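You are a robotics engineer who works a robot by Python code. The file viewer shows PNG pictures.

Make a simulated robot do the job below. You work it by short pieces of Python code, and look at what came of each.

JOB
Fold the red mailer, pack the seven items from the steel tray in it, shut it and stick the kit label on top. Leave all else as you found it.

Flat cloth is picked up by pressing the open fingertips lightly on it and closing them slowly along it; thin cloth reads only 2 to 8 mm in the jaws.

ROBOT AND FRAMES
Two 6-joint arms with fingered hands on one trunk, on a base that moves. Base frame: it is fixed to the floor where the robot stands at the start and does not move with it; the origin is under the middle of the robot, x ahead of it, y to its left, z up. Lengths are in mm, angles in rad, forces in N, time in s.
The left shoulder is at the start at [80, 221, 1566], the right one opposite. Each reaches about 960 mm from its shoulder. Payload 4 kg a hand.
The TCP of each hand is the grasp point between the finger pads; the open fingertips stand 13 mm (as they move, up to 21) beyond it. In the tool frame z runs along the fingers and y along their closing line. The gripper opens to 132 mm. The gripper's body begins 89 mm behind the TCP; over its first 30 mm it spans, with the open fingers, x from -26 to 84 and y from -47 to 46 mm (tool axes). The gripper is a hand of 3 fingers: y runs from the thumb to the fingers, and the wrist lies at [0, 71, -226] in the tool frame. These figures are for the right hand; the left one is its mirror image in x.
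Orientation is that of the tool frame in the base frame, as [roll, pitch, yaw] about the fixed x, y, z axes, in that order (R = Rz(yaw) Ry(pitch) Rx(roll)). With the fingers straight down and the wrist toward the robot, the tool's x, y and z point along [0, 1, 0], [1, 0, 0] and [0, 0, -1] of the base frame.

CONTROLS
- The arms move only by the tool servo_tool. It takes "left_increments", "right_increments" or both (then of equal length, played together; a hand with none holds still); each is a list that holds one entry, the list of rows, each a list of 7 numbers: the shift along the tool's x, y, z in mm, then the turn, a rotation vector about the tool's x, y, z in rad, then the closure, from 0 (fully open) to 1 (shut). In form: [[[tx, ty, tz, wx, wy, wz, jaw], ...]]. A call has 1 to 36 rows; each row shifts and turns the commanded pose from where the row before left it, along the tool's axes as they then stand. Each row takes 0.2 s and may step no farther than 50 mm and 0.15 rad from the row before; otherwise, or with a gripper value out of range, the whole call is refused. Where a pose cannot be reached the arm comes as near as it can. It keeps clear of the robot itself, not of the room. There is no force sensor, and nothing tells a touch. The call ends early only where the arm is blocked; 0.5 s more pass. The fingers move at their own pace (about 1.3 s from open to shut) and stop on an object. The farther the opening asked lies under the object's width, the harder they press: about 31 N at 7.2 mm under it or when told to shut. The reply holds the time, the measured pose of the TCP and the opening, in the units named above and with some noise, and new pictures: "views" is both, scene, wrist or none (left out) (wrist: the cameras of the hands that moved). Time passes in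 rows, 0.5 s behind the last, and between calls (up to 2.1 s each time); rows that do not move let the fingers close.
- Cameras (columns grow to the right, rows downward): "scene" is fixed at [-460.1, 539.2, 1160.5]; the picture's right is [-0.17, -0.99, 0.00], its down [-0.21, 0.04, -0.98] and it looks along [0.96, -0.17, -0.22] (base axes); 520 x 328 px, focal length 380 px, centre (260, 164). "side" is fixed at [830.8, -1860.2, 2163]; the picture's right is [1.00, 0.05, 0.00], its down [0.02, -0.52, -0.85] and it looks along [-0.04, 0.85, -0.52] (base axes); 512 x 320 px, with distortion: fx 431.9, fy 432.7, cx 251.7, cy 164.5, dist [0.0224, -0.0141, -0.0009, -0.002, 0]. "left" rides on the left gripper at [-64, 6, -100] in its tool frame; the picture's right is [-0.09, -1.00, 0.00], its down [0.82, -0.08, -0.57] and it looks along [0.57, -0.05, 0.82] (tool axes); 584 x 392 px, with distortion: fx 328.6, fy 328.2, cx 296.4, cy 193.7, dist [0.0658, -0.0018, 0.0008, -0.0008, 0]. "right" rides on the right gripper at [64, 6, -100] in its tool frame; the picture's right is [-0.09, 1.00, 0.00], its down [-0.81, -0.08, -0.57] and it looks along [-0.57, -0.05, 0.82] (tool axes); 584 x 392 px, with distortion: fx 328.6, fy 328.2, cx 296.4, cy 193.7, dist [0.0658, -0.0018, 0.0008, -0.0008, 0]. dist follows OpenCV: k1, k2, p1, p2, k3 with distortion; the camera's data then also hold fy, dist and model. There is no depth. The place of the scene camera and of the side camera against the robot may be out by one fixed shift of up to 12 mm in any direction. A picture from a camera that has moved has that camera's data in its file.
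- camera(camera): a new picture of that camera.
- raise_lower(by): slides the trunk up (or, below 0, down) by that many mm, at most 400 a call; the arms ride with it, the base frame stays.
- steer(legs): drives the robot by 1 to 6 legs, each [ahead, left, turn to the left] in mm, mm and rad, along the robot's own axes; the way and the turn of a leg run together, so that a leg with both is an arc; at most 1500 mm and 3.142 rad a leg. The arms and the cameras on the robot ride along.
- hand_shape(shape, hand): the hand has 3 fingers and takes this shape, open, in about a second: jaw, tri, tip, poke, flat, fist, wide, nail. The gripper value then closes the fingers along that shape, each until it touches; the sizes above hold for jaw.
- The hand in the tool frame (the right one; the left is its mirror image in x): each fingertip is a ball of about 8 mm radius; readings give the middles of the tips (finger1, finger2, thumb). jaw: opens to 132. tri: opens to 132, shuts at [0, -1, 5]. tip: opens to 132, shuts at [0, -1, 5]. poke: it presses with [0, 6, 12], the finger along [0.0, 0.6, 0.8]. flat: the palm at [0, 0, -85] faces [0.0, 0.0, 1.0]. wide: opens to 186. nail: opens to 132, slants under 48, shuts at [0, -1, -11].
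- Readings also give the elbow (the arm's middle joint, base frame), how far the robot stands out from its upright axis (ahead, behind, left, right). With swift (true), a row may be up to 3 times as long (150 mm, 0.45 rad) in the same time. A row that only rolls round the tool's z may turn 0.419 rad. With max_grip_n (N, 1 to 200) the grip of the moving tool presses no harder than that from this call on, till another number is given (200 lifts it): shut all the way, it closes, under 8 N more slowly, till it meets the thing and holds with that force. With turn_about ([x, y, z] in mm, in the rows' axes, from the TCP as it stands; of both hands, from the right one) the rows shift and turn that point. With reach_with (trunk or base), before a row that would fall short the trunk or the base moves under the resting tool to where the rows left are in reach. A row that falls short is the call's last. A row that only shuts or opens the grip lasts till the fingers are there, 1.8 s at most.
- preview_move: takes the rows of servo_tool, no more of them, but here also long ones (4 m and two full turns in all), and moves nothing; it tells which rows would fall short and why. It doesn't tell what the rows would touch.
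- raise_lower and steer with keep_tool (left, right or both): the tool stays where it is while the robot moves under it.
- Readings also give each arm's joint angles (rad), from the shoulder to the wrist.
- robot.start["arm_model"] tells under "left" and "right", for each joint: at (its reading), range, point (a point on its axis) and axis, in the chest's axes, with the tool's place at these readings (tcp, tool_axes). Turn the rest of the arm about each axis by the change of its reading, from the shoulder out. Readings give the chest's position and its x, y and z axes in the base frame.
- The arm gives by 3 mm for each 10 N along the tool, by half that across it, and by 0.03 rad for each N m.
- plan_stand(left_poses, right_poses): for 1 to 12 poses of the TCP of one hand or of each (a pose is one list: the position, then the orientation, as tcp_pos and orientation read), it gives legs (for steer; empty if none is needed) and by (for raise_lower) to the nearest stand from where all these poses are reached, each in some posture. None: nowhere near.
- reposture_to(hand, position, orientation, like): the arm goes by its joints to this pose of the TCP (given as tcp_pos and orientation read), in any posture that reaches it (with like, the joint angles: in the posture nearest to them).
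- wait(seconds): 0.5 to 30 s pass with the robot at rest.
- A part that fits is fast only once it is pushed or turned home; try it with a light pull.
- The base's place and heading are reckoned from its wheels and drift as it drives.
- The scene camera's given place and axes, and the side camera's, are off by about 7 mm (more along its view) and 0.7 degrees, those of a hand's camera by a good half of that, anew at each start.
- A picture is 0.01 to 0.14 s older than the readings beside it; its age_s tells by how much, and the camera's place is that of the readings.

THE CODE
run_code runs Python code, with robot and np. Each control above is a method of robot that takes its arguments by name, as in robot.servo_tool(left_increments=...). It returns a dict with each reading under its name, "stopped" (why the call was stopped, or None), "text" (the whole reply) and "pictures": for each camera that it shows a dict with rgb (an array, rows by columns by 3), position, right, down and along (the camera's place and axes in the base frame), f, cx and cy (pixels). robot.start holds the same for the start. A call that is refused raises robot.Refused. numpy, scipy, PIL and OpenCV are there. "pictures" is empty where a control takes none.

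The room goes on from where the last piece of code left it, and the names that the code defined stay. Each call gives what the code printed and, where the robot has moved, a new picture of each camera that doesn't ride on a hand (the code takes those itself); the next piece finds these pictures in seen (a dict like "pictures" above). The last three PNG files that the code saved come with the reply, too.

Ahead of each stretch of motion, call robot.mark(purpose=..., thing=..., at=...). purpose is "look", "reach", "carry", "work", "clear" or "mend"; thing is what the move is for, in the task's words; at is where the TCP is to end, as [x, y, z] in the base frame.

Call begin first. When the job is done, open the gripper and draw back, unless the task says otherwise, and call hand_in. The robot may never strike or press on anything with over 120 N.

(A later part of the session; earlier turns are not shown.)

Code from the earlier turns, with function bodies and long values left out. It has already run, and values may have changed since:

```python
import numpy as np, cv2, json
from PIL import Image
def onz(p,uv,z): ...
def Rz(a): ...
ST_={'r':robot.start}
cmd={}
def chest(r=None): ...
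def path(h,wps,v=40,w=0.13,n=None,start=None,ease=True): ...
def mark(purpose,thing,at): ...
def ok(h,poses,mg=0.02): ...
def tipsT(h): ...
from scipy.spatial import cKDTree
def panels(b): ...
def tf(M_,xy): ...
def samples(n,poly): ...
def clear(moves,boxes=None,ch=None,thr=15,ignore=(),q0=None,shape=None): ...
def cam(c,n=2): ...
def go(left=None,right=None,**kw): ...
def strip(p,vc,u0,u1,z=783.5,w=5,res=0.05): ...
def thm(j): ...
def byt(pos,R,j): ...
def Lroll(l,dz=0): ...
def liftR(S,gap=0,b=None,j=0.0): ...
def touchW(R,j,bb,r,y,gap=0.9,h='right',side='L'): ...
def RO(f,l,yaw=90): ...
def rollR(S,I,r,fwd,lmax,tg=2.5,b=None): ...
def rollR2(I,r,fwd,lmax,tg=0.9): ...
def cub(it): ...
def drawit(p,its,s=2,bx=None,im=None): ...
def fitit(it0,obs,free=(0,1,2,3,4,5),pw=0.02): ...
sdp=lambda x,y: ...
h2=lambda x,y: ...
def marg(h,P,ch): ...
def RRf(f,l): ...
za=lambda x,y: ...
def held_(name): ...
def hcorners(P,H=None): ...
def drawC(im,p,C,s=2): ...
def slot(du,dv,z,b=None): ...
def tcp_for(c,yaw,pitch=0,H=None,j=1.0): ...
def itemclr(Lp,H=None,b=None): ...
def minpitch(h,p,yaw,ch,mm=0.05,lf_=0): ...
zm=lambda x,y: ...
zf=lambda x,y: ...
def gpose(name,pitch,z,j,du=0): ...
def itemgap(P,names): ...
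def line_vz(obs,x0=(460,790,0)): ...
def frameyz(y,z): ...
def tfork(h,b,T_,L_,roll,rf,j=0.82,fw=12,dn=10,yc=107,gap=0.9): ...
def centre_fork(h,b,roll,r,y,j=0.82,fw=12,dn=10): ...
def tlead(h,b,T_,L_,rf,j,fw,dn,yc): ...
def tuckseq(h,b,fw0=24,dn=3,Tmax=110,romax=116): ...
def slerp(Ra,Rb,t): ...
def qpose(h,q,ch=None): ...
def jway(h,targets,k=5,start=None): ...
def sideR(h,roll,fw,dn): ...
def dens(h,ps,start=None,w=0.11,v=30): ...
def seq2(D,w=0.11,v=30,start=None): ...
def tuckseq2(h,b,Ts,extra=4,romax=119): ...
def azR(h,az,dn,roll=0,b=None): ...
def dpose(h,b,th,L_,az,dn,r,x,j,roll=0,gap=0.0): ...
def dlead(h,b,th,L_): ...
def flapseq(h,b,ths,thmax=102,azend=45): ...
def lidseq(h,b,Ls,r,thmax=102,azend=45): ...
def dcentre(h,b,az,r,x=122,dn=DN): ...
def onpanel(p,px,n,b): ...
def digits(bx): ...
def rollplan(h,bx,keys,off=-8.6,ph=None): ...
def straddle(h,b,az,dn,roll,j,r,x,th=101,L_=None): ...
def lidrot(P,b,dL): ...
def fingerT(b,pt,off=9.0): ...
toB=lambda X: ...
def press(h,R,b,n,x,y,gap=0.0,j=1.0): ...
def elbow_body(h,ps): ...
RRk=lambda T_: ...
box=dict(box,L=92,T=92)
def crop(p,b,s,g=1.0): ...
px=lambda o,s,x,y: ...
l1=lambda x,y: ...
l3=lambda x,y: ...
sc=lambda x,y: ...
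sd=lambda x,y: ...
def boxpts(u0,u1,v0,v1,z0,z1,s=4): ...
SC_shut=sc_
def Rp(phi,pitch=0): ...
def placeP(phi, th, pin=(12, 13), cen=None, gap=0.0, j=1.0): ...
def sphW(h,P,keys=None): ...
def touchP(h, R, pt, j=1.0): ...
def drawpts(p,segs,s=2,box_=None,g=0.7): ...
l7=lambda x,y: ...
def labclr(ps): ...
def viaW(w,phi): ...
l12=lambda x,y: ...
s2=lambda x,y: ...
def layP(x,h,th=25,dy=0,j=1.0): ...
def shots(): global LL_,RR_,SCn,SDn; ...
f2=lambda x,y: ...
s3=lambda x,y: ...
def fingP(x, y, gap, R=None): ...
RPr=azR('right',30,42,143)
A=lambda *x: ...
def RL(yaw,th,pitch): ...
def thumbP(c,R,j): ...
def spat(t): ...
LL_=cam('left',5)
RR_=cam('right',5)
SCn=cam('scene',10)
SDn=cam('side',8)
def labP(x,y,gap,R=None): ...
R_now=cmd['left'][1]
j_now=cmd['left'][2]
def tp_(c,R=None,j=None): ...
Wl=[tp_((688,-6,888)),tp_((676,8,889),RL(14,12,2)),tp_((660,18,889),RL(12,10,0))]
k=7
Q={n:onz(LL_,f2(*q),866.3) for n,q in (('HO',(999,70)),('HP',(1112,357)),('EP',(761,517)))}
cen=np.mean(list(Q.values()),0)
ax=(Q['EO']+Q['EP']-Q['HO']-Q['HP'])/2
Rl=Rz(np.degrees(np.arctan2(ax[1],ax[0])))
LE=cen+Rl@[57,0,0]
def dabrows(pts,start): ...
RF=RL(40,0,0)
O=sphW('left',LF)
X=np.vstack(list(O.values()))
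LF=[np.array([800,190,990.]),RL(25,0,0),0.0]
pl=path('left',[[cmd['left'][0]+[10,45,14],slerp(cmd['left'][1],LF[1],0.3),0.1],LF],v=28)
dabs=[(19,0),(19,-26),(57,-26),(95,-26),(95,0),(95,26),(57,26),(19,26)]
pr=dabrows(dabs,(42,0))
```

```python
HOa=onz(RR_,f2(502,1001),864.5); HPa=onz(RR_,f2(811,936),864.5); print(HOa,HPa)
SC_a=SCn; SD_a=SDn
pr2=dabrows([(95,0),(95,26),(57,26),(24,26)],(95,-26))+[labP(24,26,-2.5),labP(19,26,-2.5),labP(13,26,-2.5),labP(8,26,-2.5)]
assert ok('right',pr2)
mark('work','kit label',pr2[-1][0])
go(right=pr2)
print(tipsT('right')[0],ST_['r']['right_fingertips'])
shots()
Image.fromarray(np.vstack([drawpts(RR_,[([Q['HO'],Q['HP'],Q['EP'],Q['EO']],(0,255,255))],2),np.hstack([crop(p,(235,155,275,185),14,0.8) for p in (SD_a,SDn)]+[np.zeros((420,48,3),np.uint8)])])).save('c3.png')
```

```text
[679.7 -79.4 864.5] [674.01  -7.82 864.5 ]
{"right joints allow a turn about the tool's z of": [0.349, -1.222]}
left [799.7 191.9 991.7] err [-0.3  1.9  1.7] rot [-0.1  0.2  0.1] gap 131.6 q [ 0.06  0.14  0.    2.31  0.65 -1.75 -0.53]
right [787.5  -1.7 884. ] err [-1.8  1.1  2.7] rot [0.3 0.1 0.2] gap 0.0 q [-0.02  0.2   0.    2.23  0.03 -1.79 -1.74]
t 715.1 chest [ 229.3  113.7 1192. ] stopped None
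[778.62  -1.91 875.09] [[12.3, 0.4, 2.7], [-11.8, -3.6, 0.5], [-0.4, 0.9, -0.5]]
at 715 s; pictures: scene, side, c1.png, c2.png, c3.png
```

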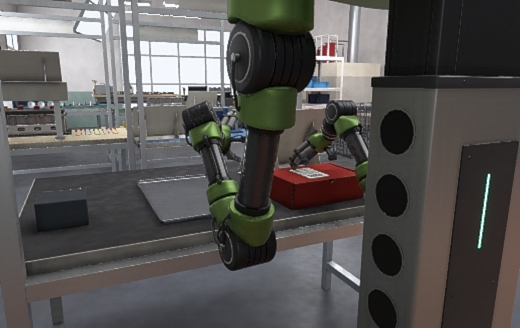

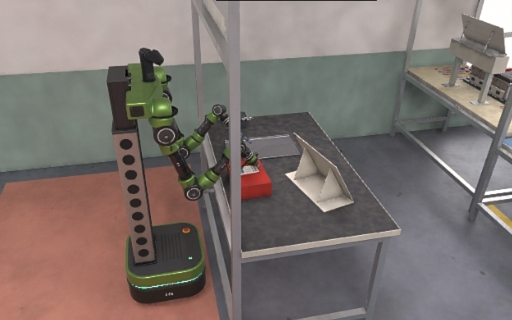

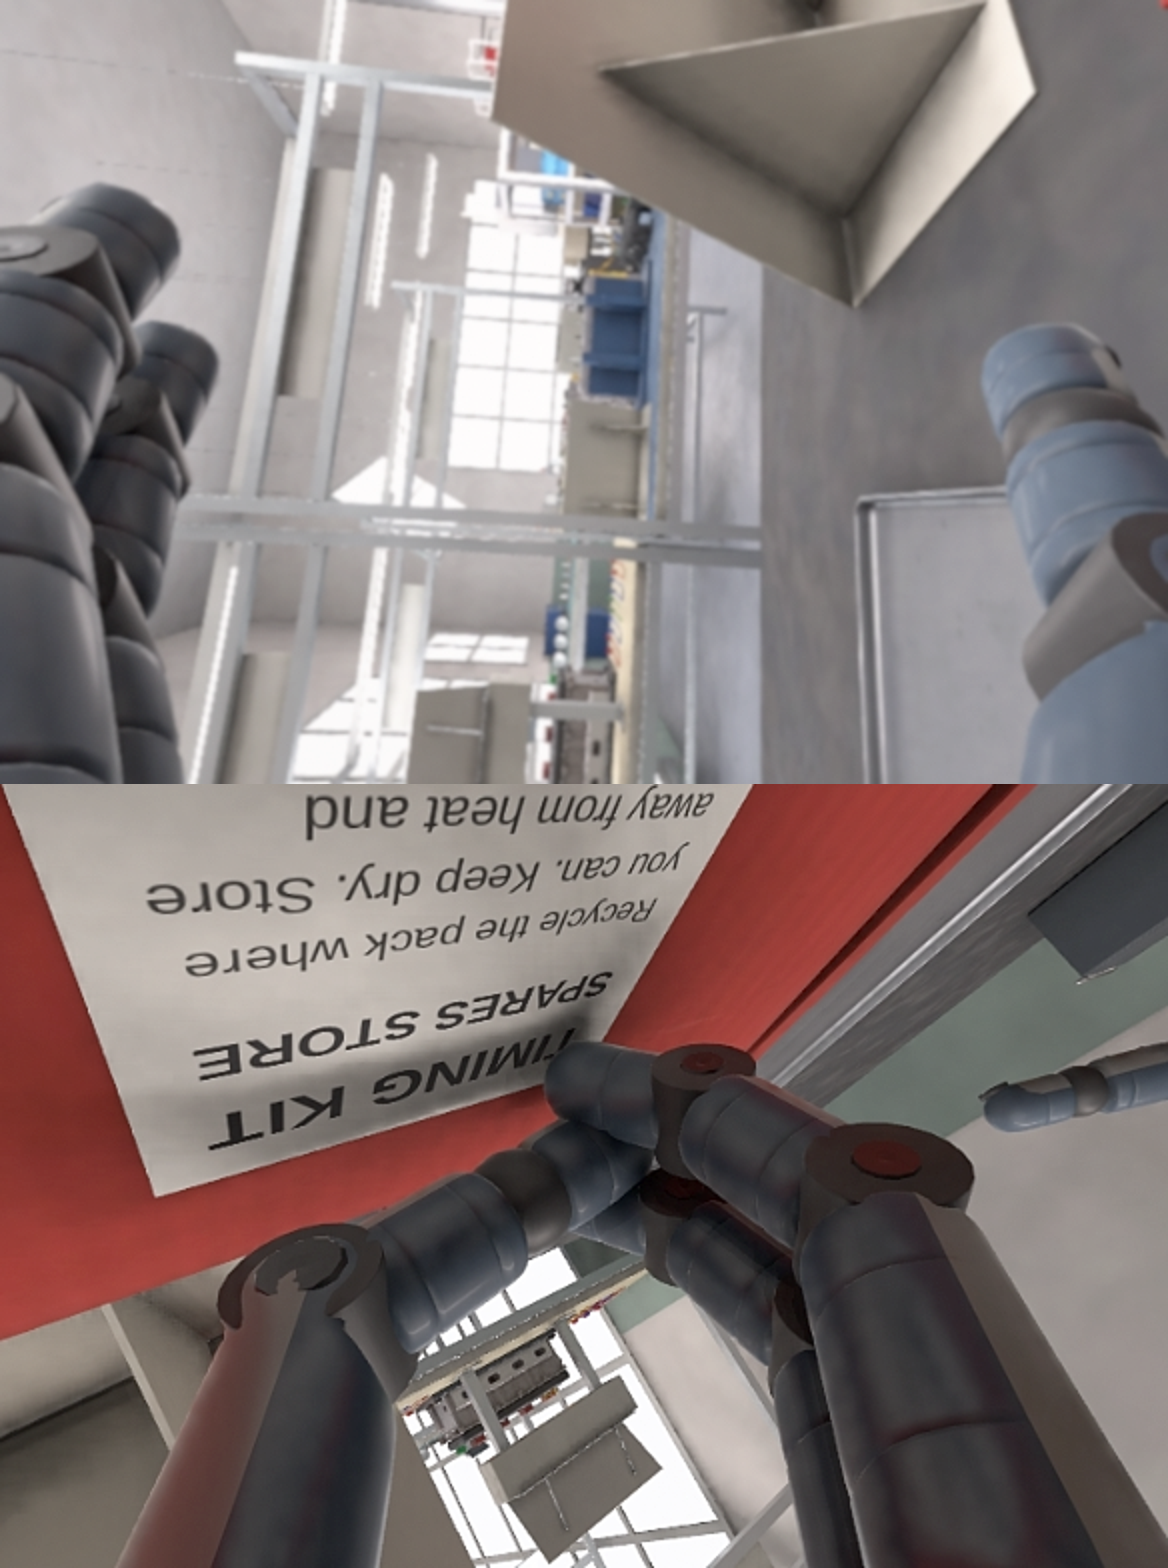

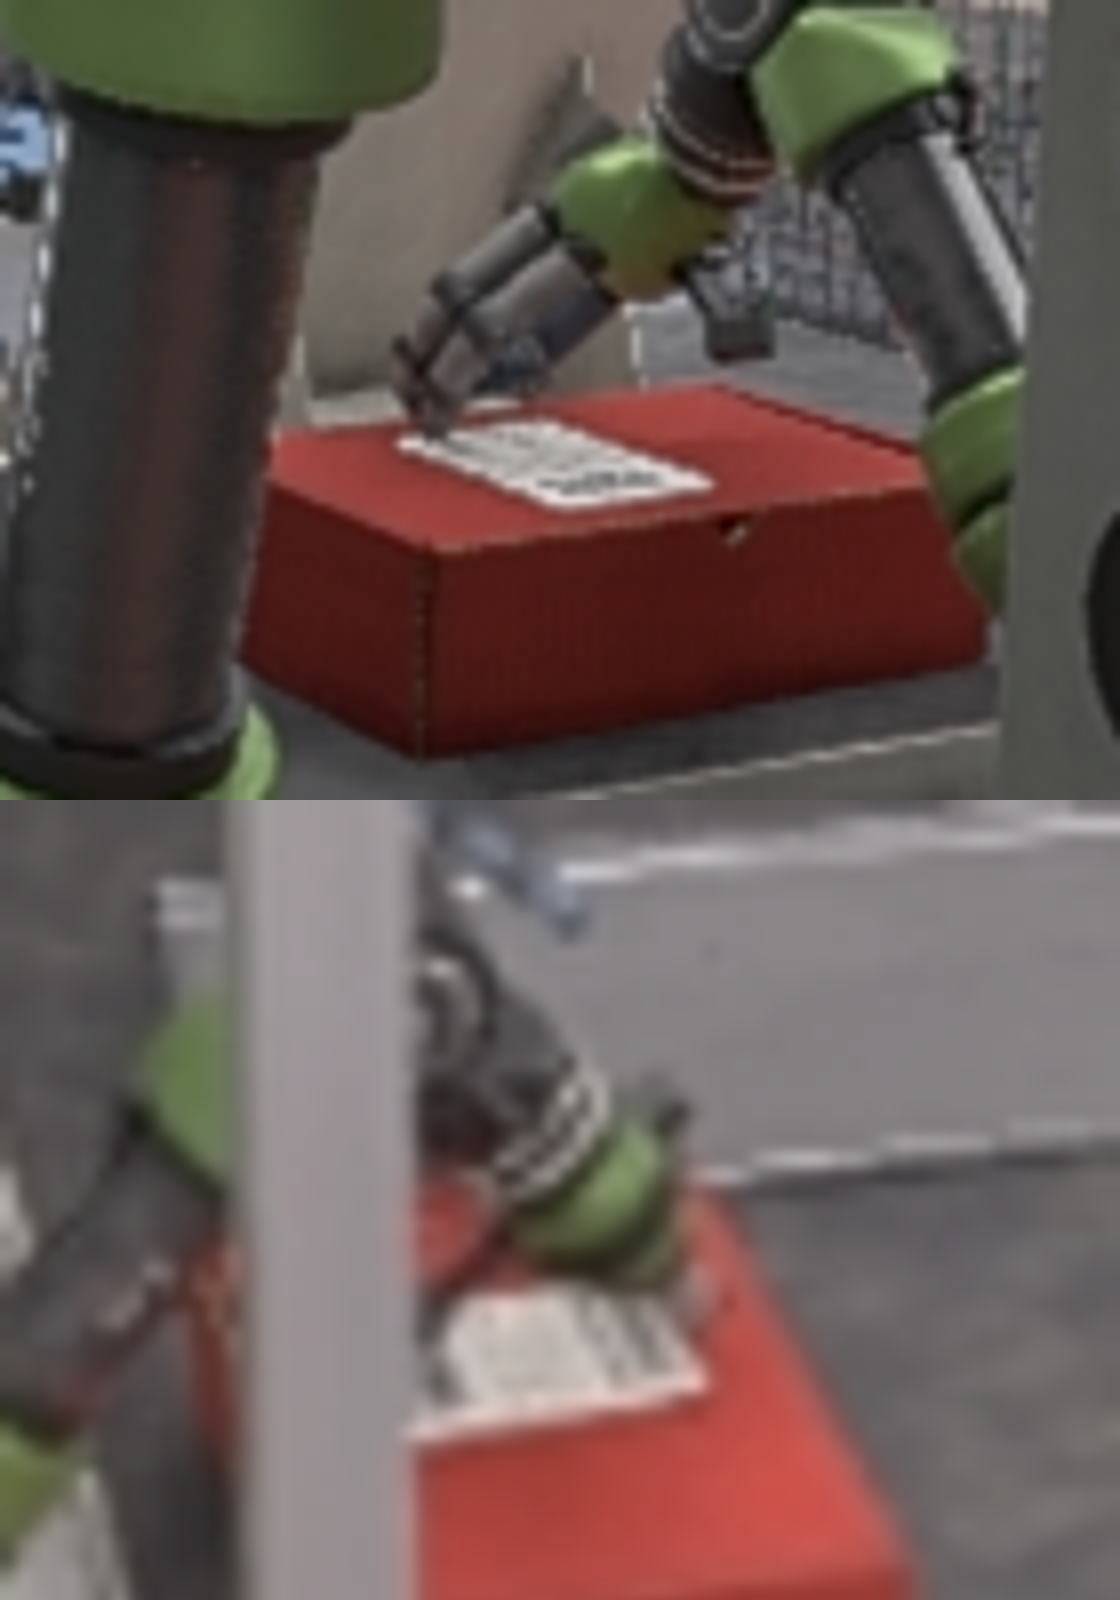

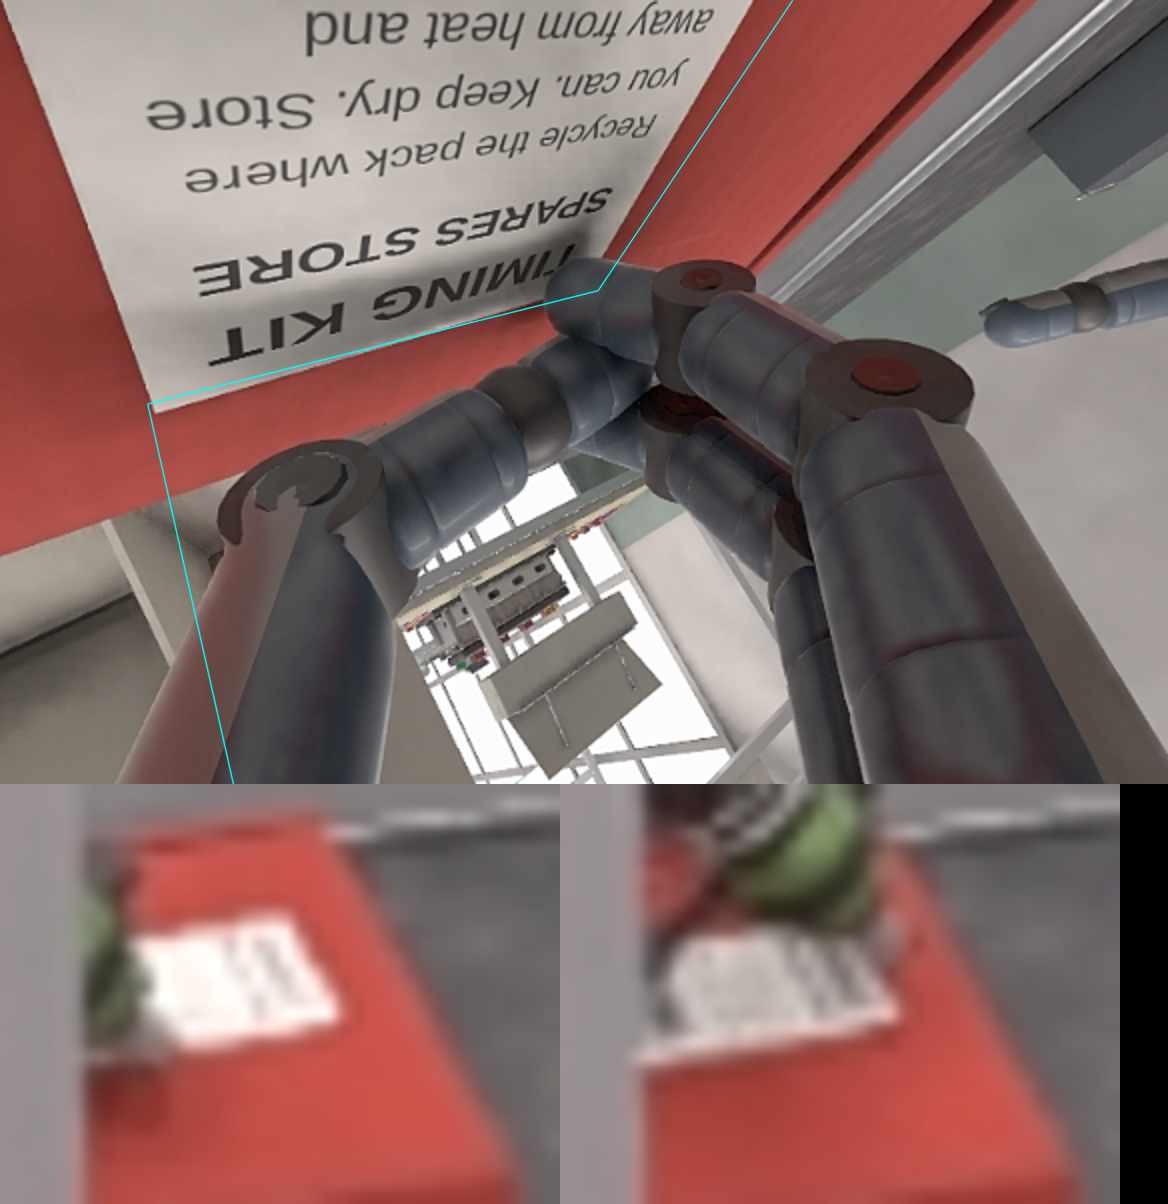

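```python
p=cmd['right'][0]
for az,dn,ro,q_ in ((50,15,135,(790,-290,1000)),(45,20,140,(800,-280,990)),(60,15,143,(790,-280,1000))):
    e,m,q=marg('right',[np.array(q_,float),azR('right',az,dn,ro),0],chest()); print(az,dn,ro,round(e),round(m,2),q.round(2))
RFin=azR('right',55,14,140)
Wr=[[p+[0,-4,22],slerp(RPr,RFin,0.1),1.0],[np.array([792,-110,965.]),slerp(RPr,RFin,0.62),0.7],[np.array([790,-290,1005.]),RFin,0.0]]
pr=path('right',Wr,v=32)
print(len(pr),ok('right',pr)); clear(dict(right=pr),[box],thr=45,ignore=('DL','SL','sL','IL','KL','K','KR','DR','sR','IR','FR','SR'))
O=sphW('right',pr[-1]); X=np.vstack(list(O.values())); print('right to box',min((cKDTree(tf(M_,samples(k,poly))).query(X[:,:3])[0]-X[:,3]).min() for k,(M_,poly) in panels(box).items()))
assert ok('right',pr)
mark('clear','kit label',pr[-1][0])
go(right=pr)
shots()
Image.fromarray(np.vstack([crop(SCn,(0,100,400,260),3,0.8),crop(SDn,(190,100,390,220),6,0.8)])).save('c3.png')
```

```text
50 15 135 0 0.24 [ 0.76  0.38  0.    2.1   0.64 -1.77 -1.58]
45 20 140 0 0.24 [ 0.72  0.41  0.    2.06  0.61 -1.77 -1.73]
60 15 143 0 0.32 [ 0.7   0.27  0.    2.25  0.47 -1.64 -1.55]
12 True
r.f1tip-L 15@0 | r.thtip-L 21@0 | r.th-L 21@0 | r.f2tip-L 29@0 | r.f1-L 30@0 | r.cam-L 42@0 | r.f2-L 44@0
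{'right': ('miss 0.0 margin 0.21', [0.75, 0.33, 0.0, 2.17, 0.58, -1.69, -1.58])}
right to box 154.82990365845637
{"right joints allow a turn about the tool's z of": [0.349, -1.222]}
left [802.2 190.3 991. ] err [2.2 0.3 1. ] rot [-0.   0.2  0.1] gap 131.6 q [ 0.07  0.13  0.    2.31  0.65 -1.75 -0.53]
right [ 790.  -290.1 1002.3] err [-0.  -0.1 -2.7] rot [-0.  -0.   0.2] gap 131.3 q [ 0.76  0.32  0.    2.19  0.59 -1.69 -1.58]
t 718.6 chest [ 232.1  111.5 1192.1] stopped None
at 719 s; pictures: scene, side, c1.png, c2.png, c3.png
```

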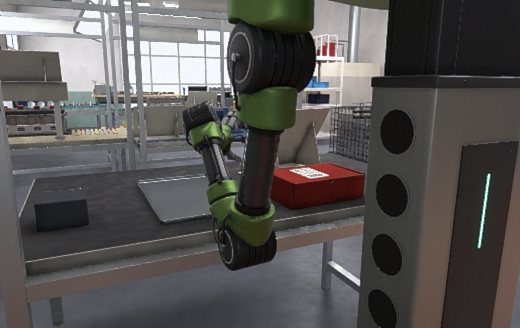

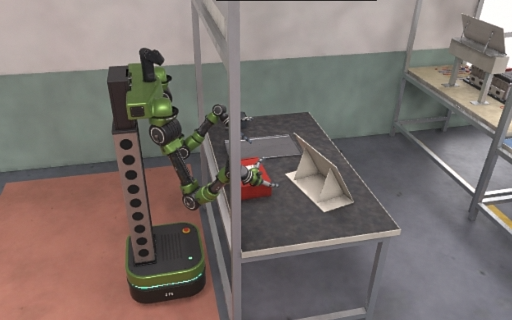

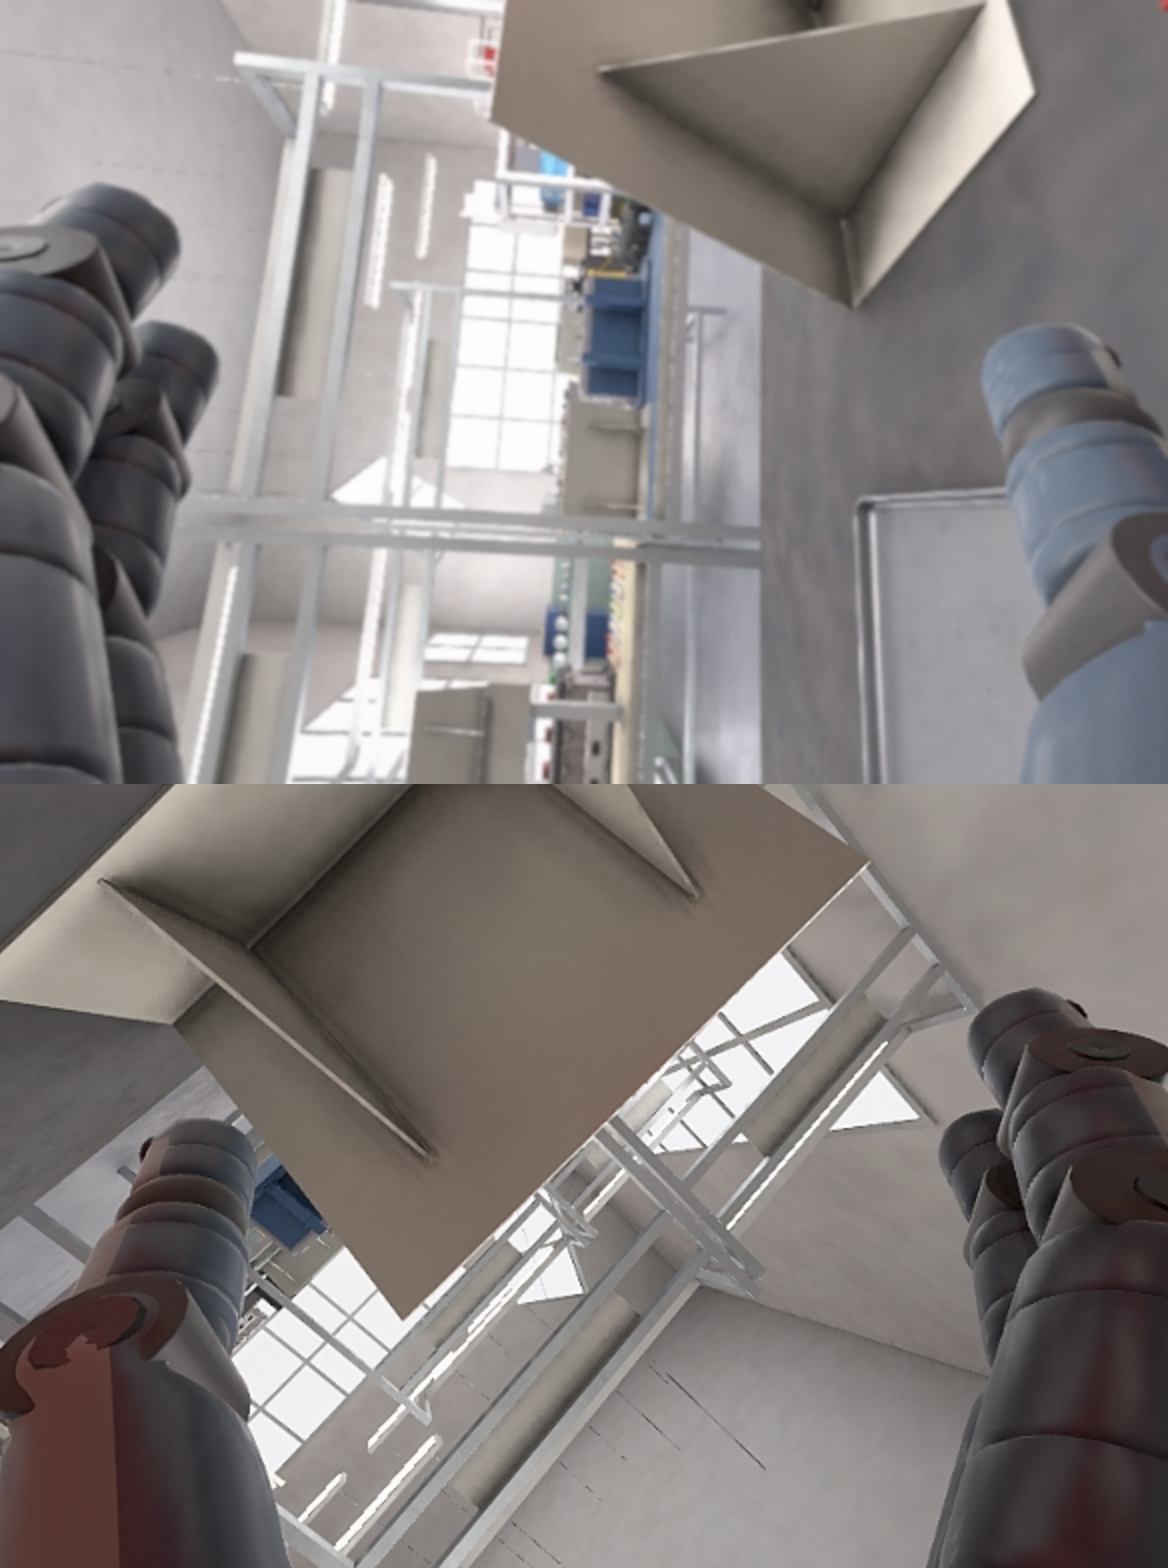

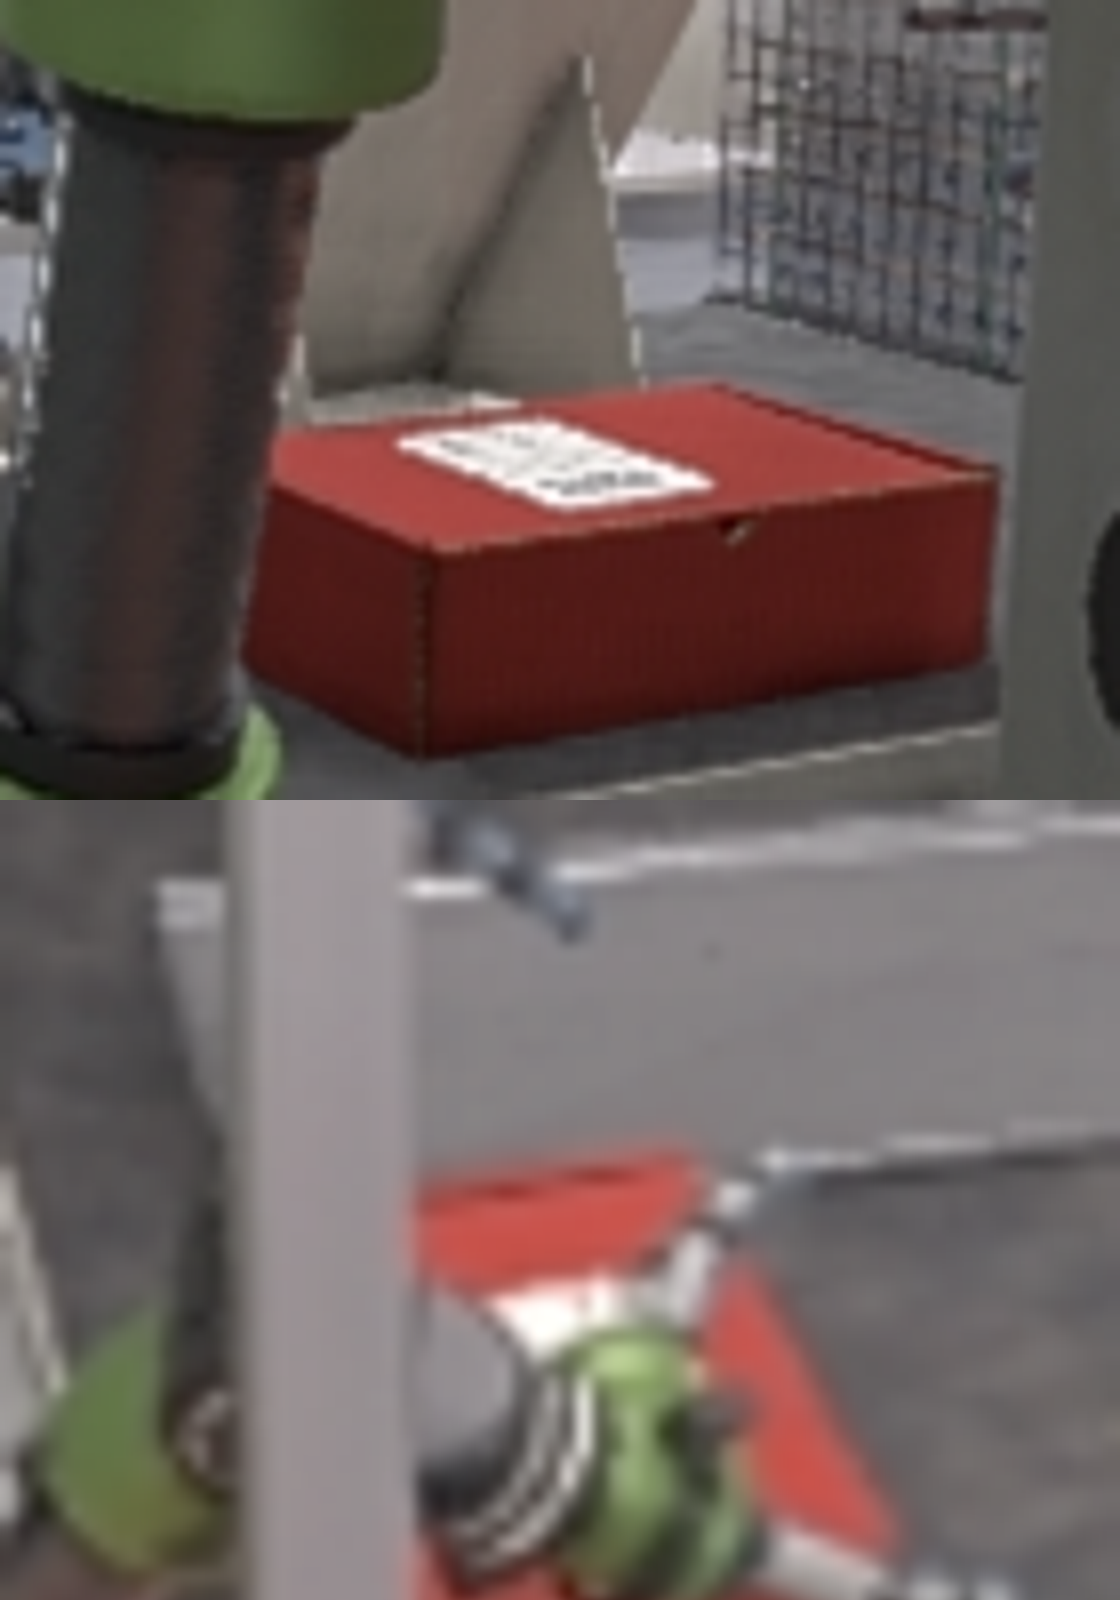

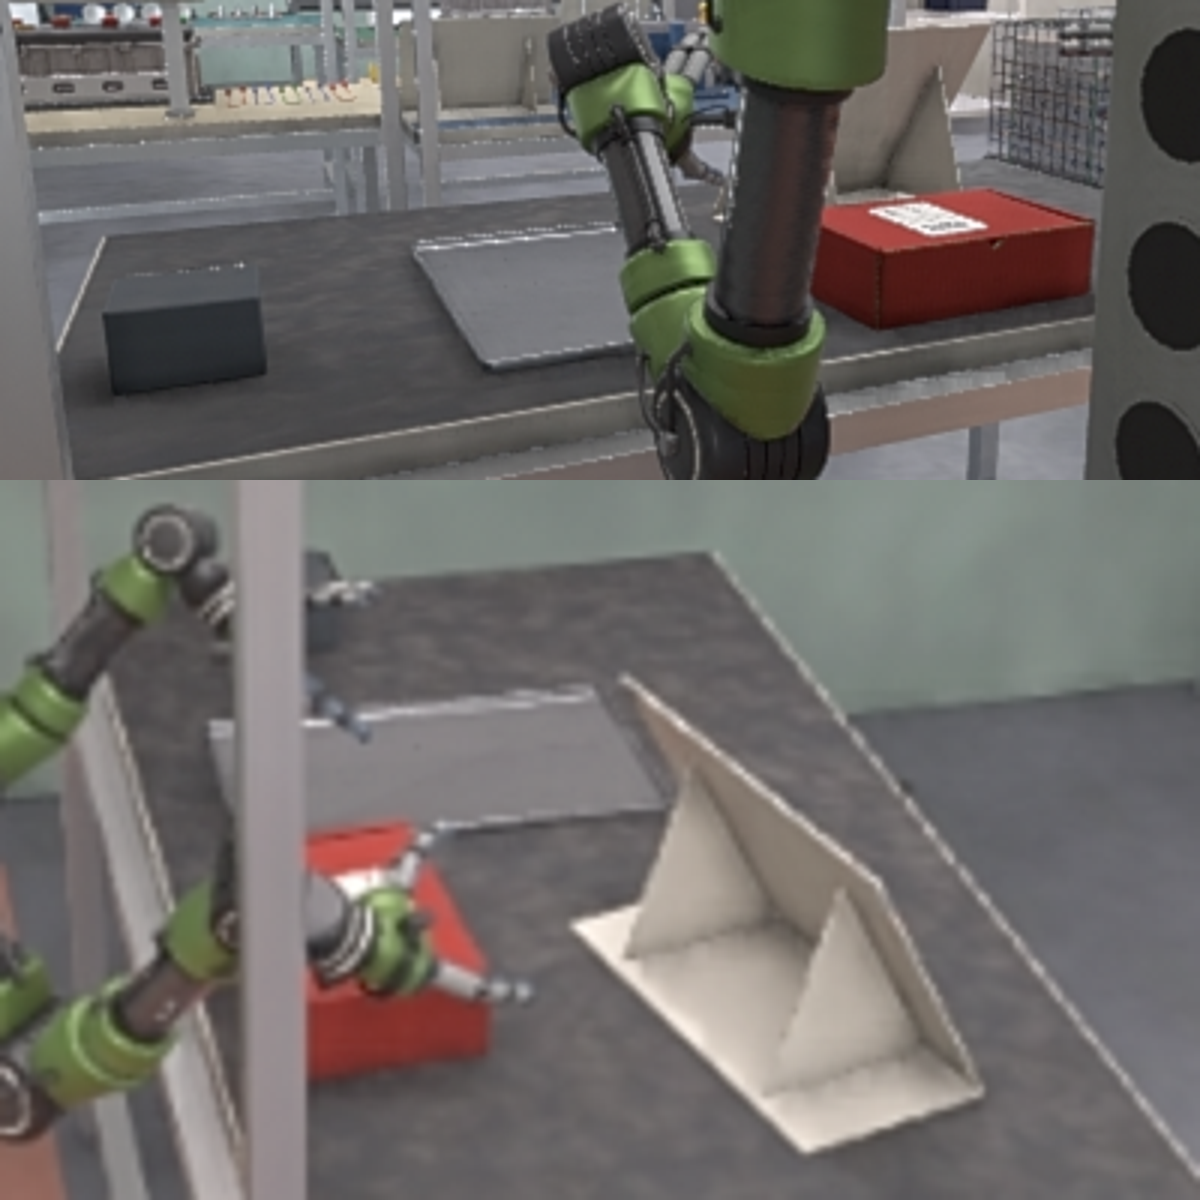

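```python
s0=robot.start['pictures']; SCn=cam('scene',8); SDn=cam('side',8)
Image.fromarray(np.vstack([crop(s0['scene'],(0,100,440,260),3,0.8),crop(SCn,(0,100,440,260),3,0.8)])).save('e1.png')
Image.fromarray(np.vstack([crop(s0['side'],(190,100,410,245),5,0.8),crop(SDn,(190,100,410,245),5,0.8)])).save('e2.png')
Image.fromarray(np.vstack([crop(SC_shut,(265,155,370,215),10,0.8),crop(SCn,(265,155,370,215),10,0.8)])).save('e3.png')
```

```text
at 719 s; pictures: e1.png, e2.png, e3.png
```

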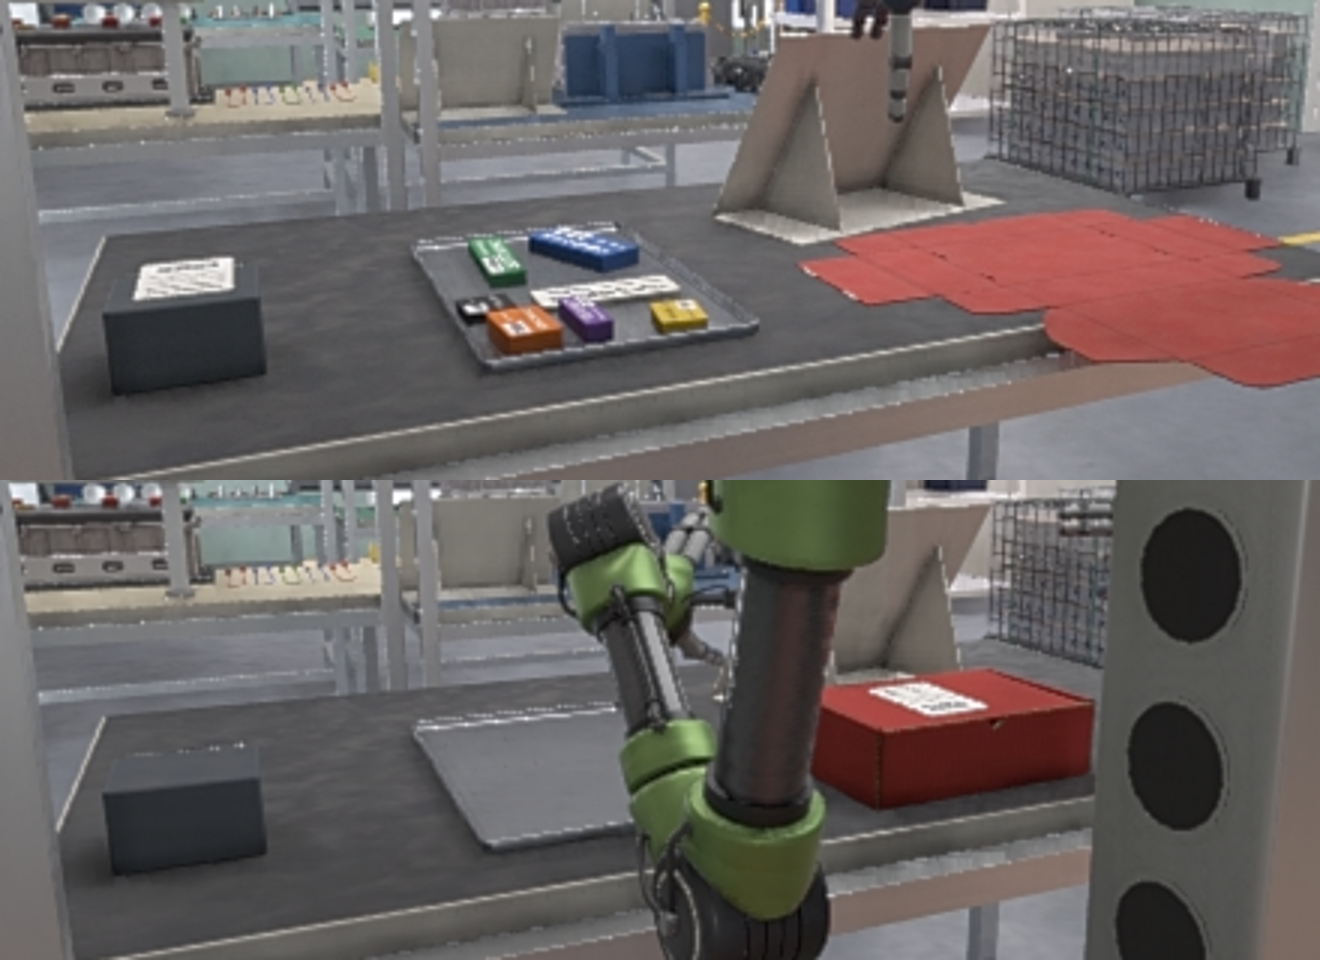

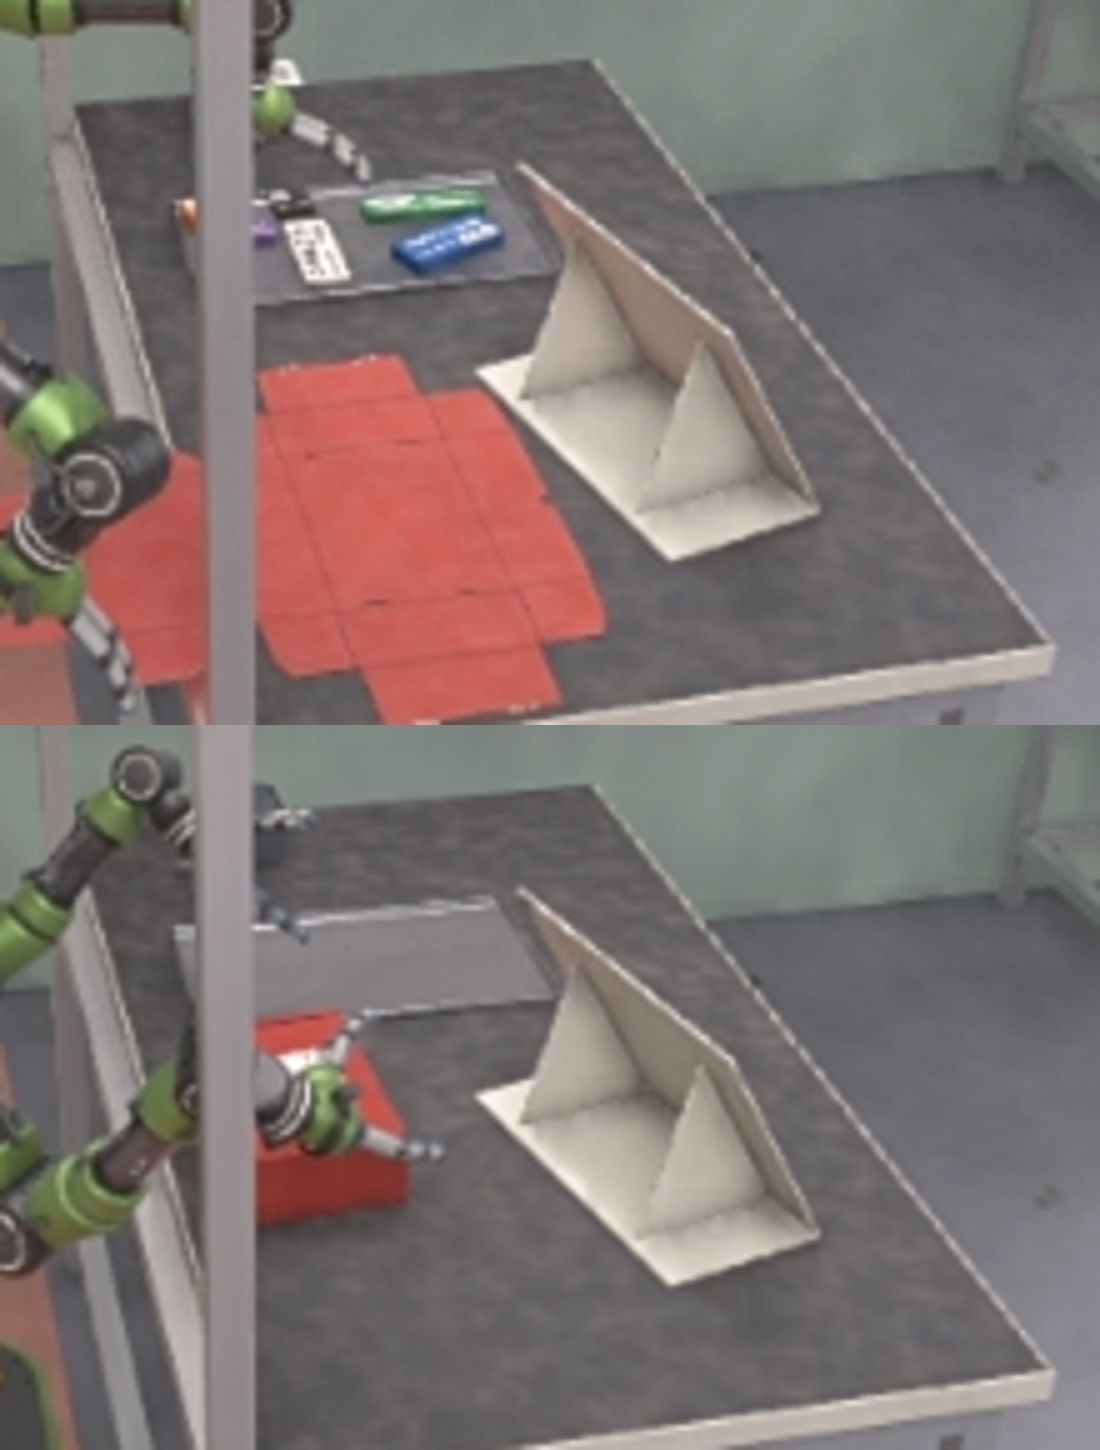

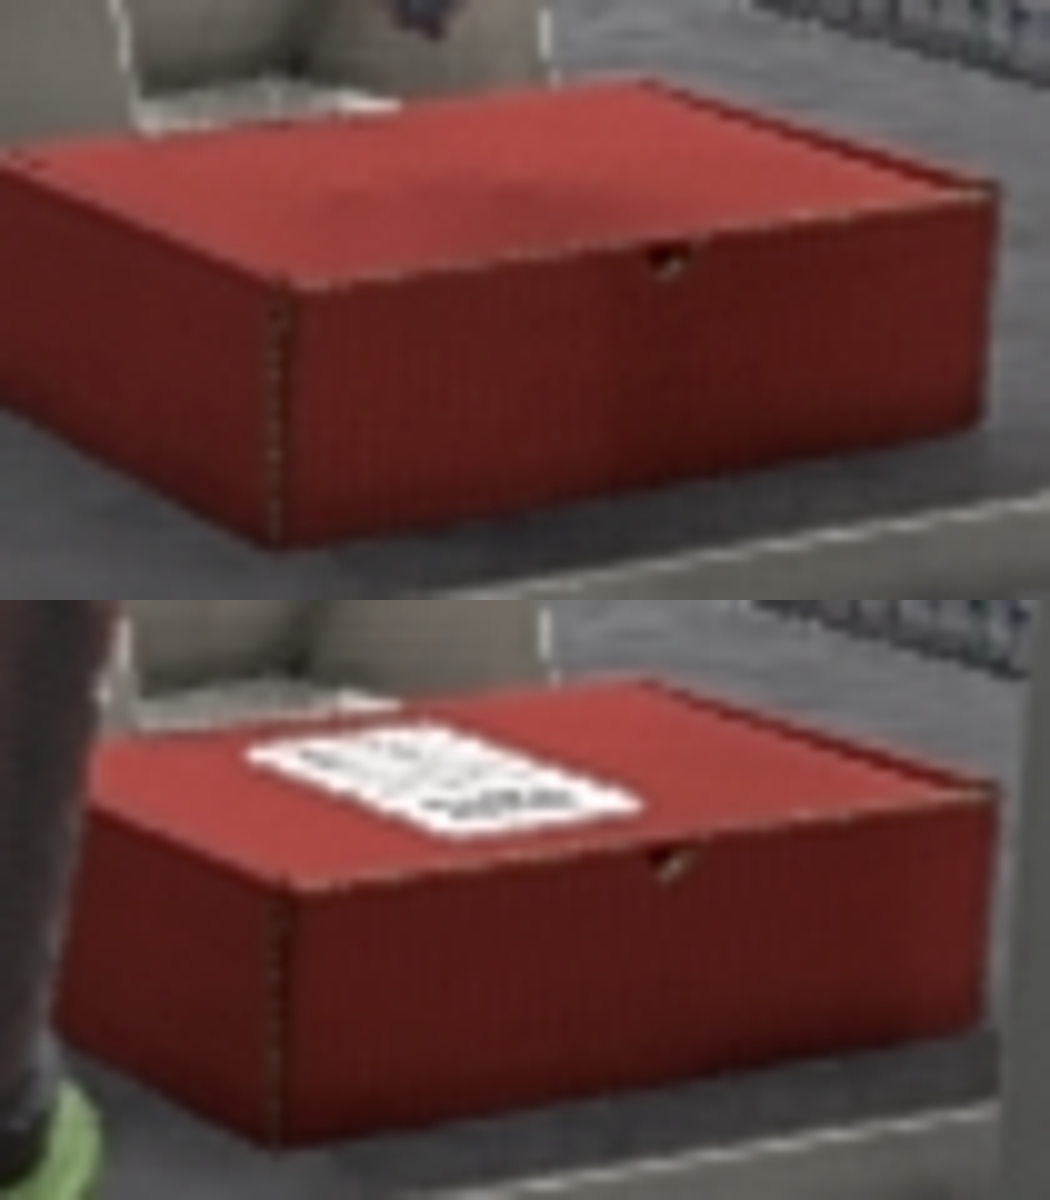

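Request:
hand_in()

```text
Handed in.
```

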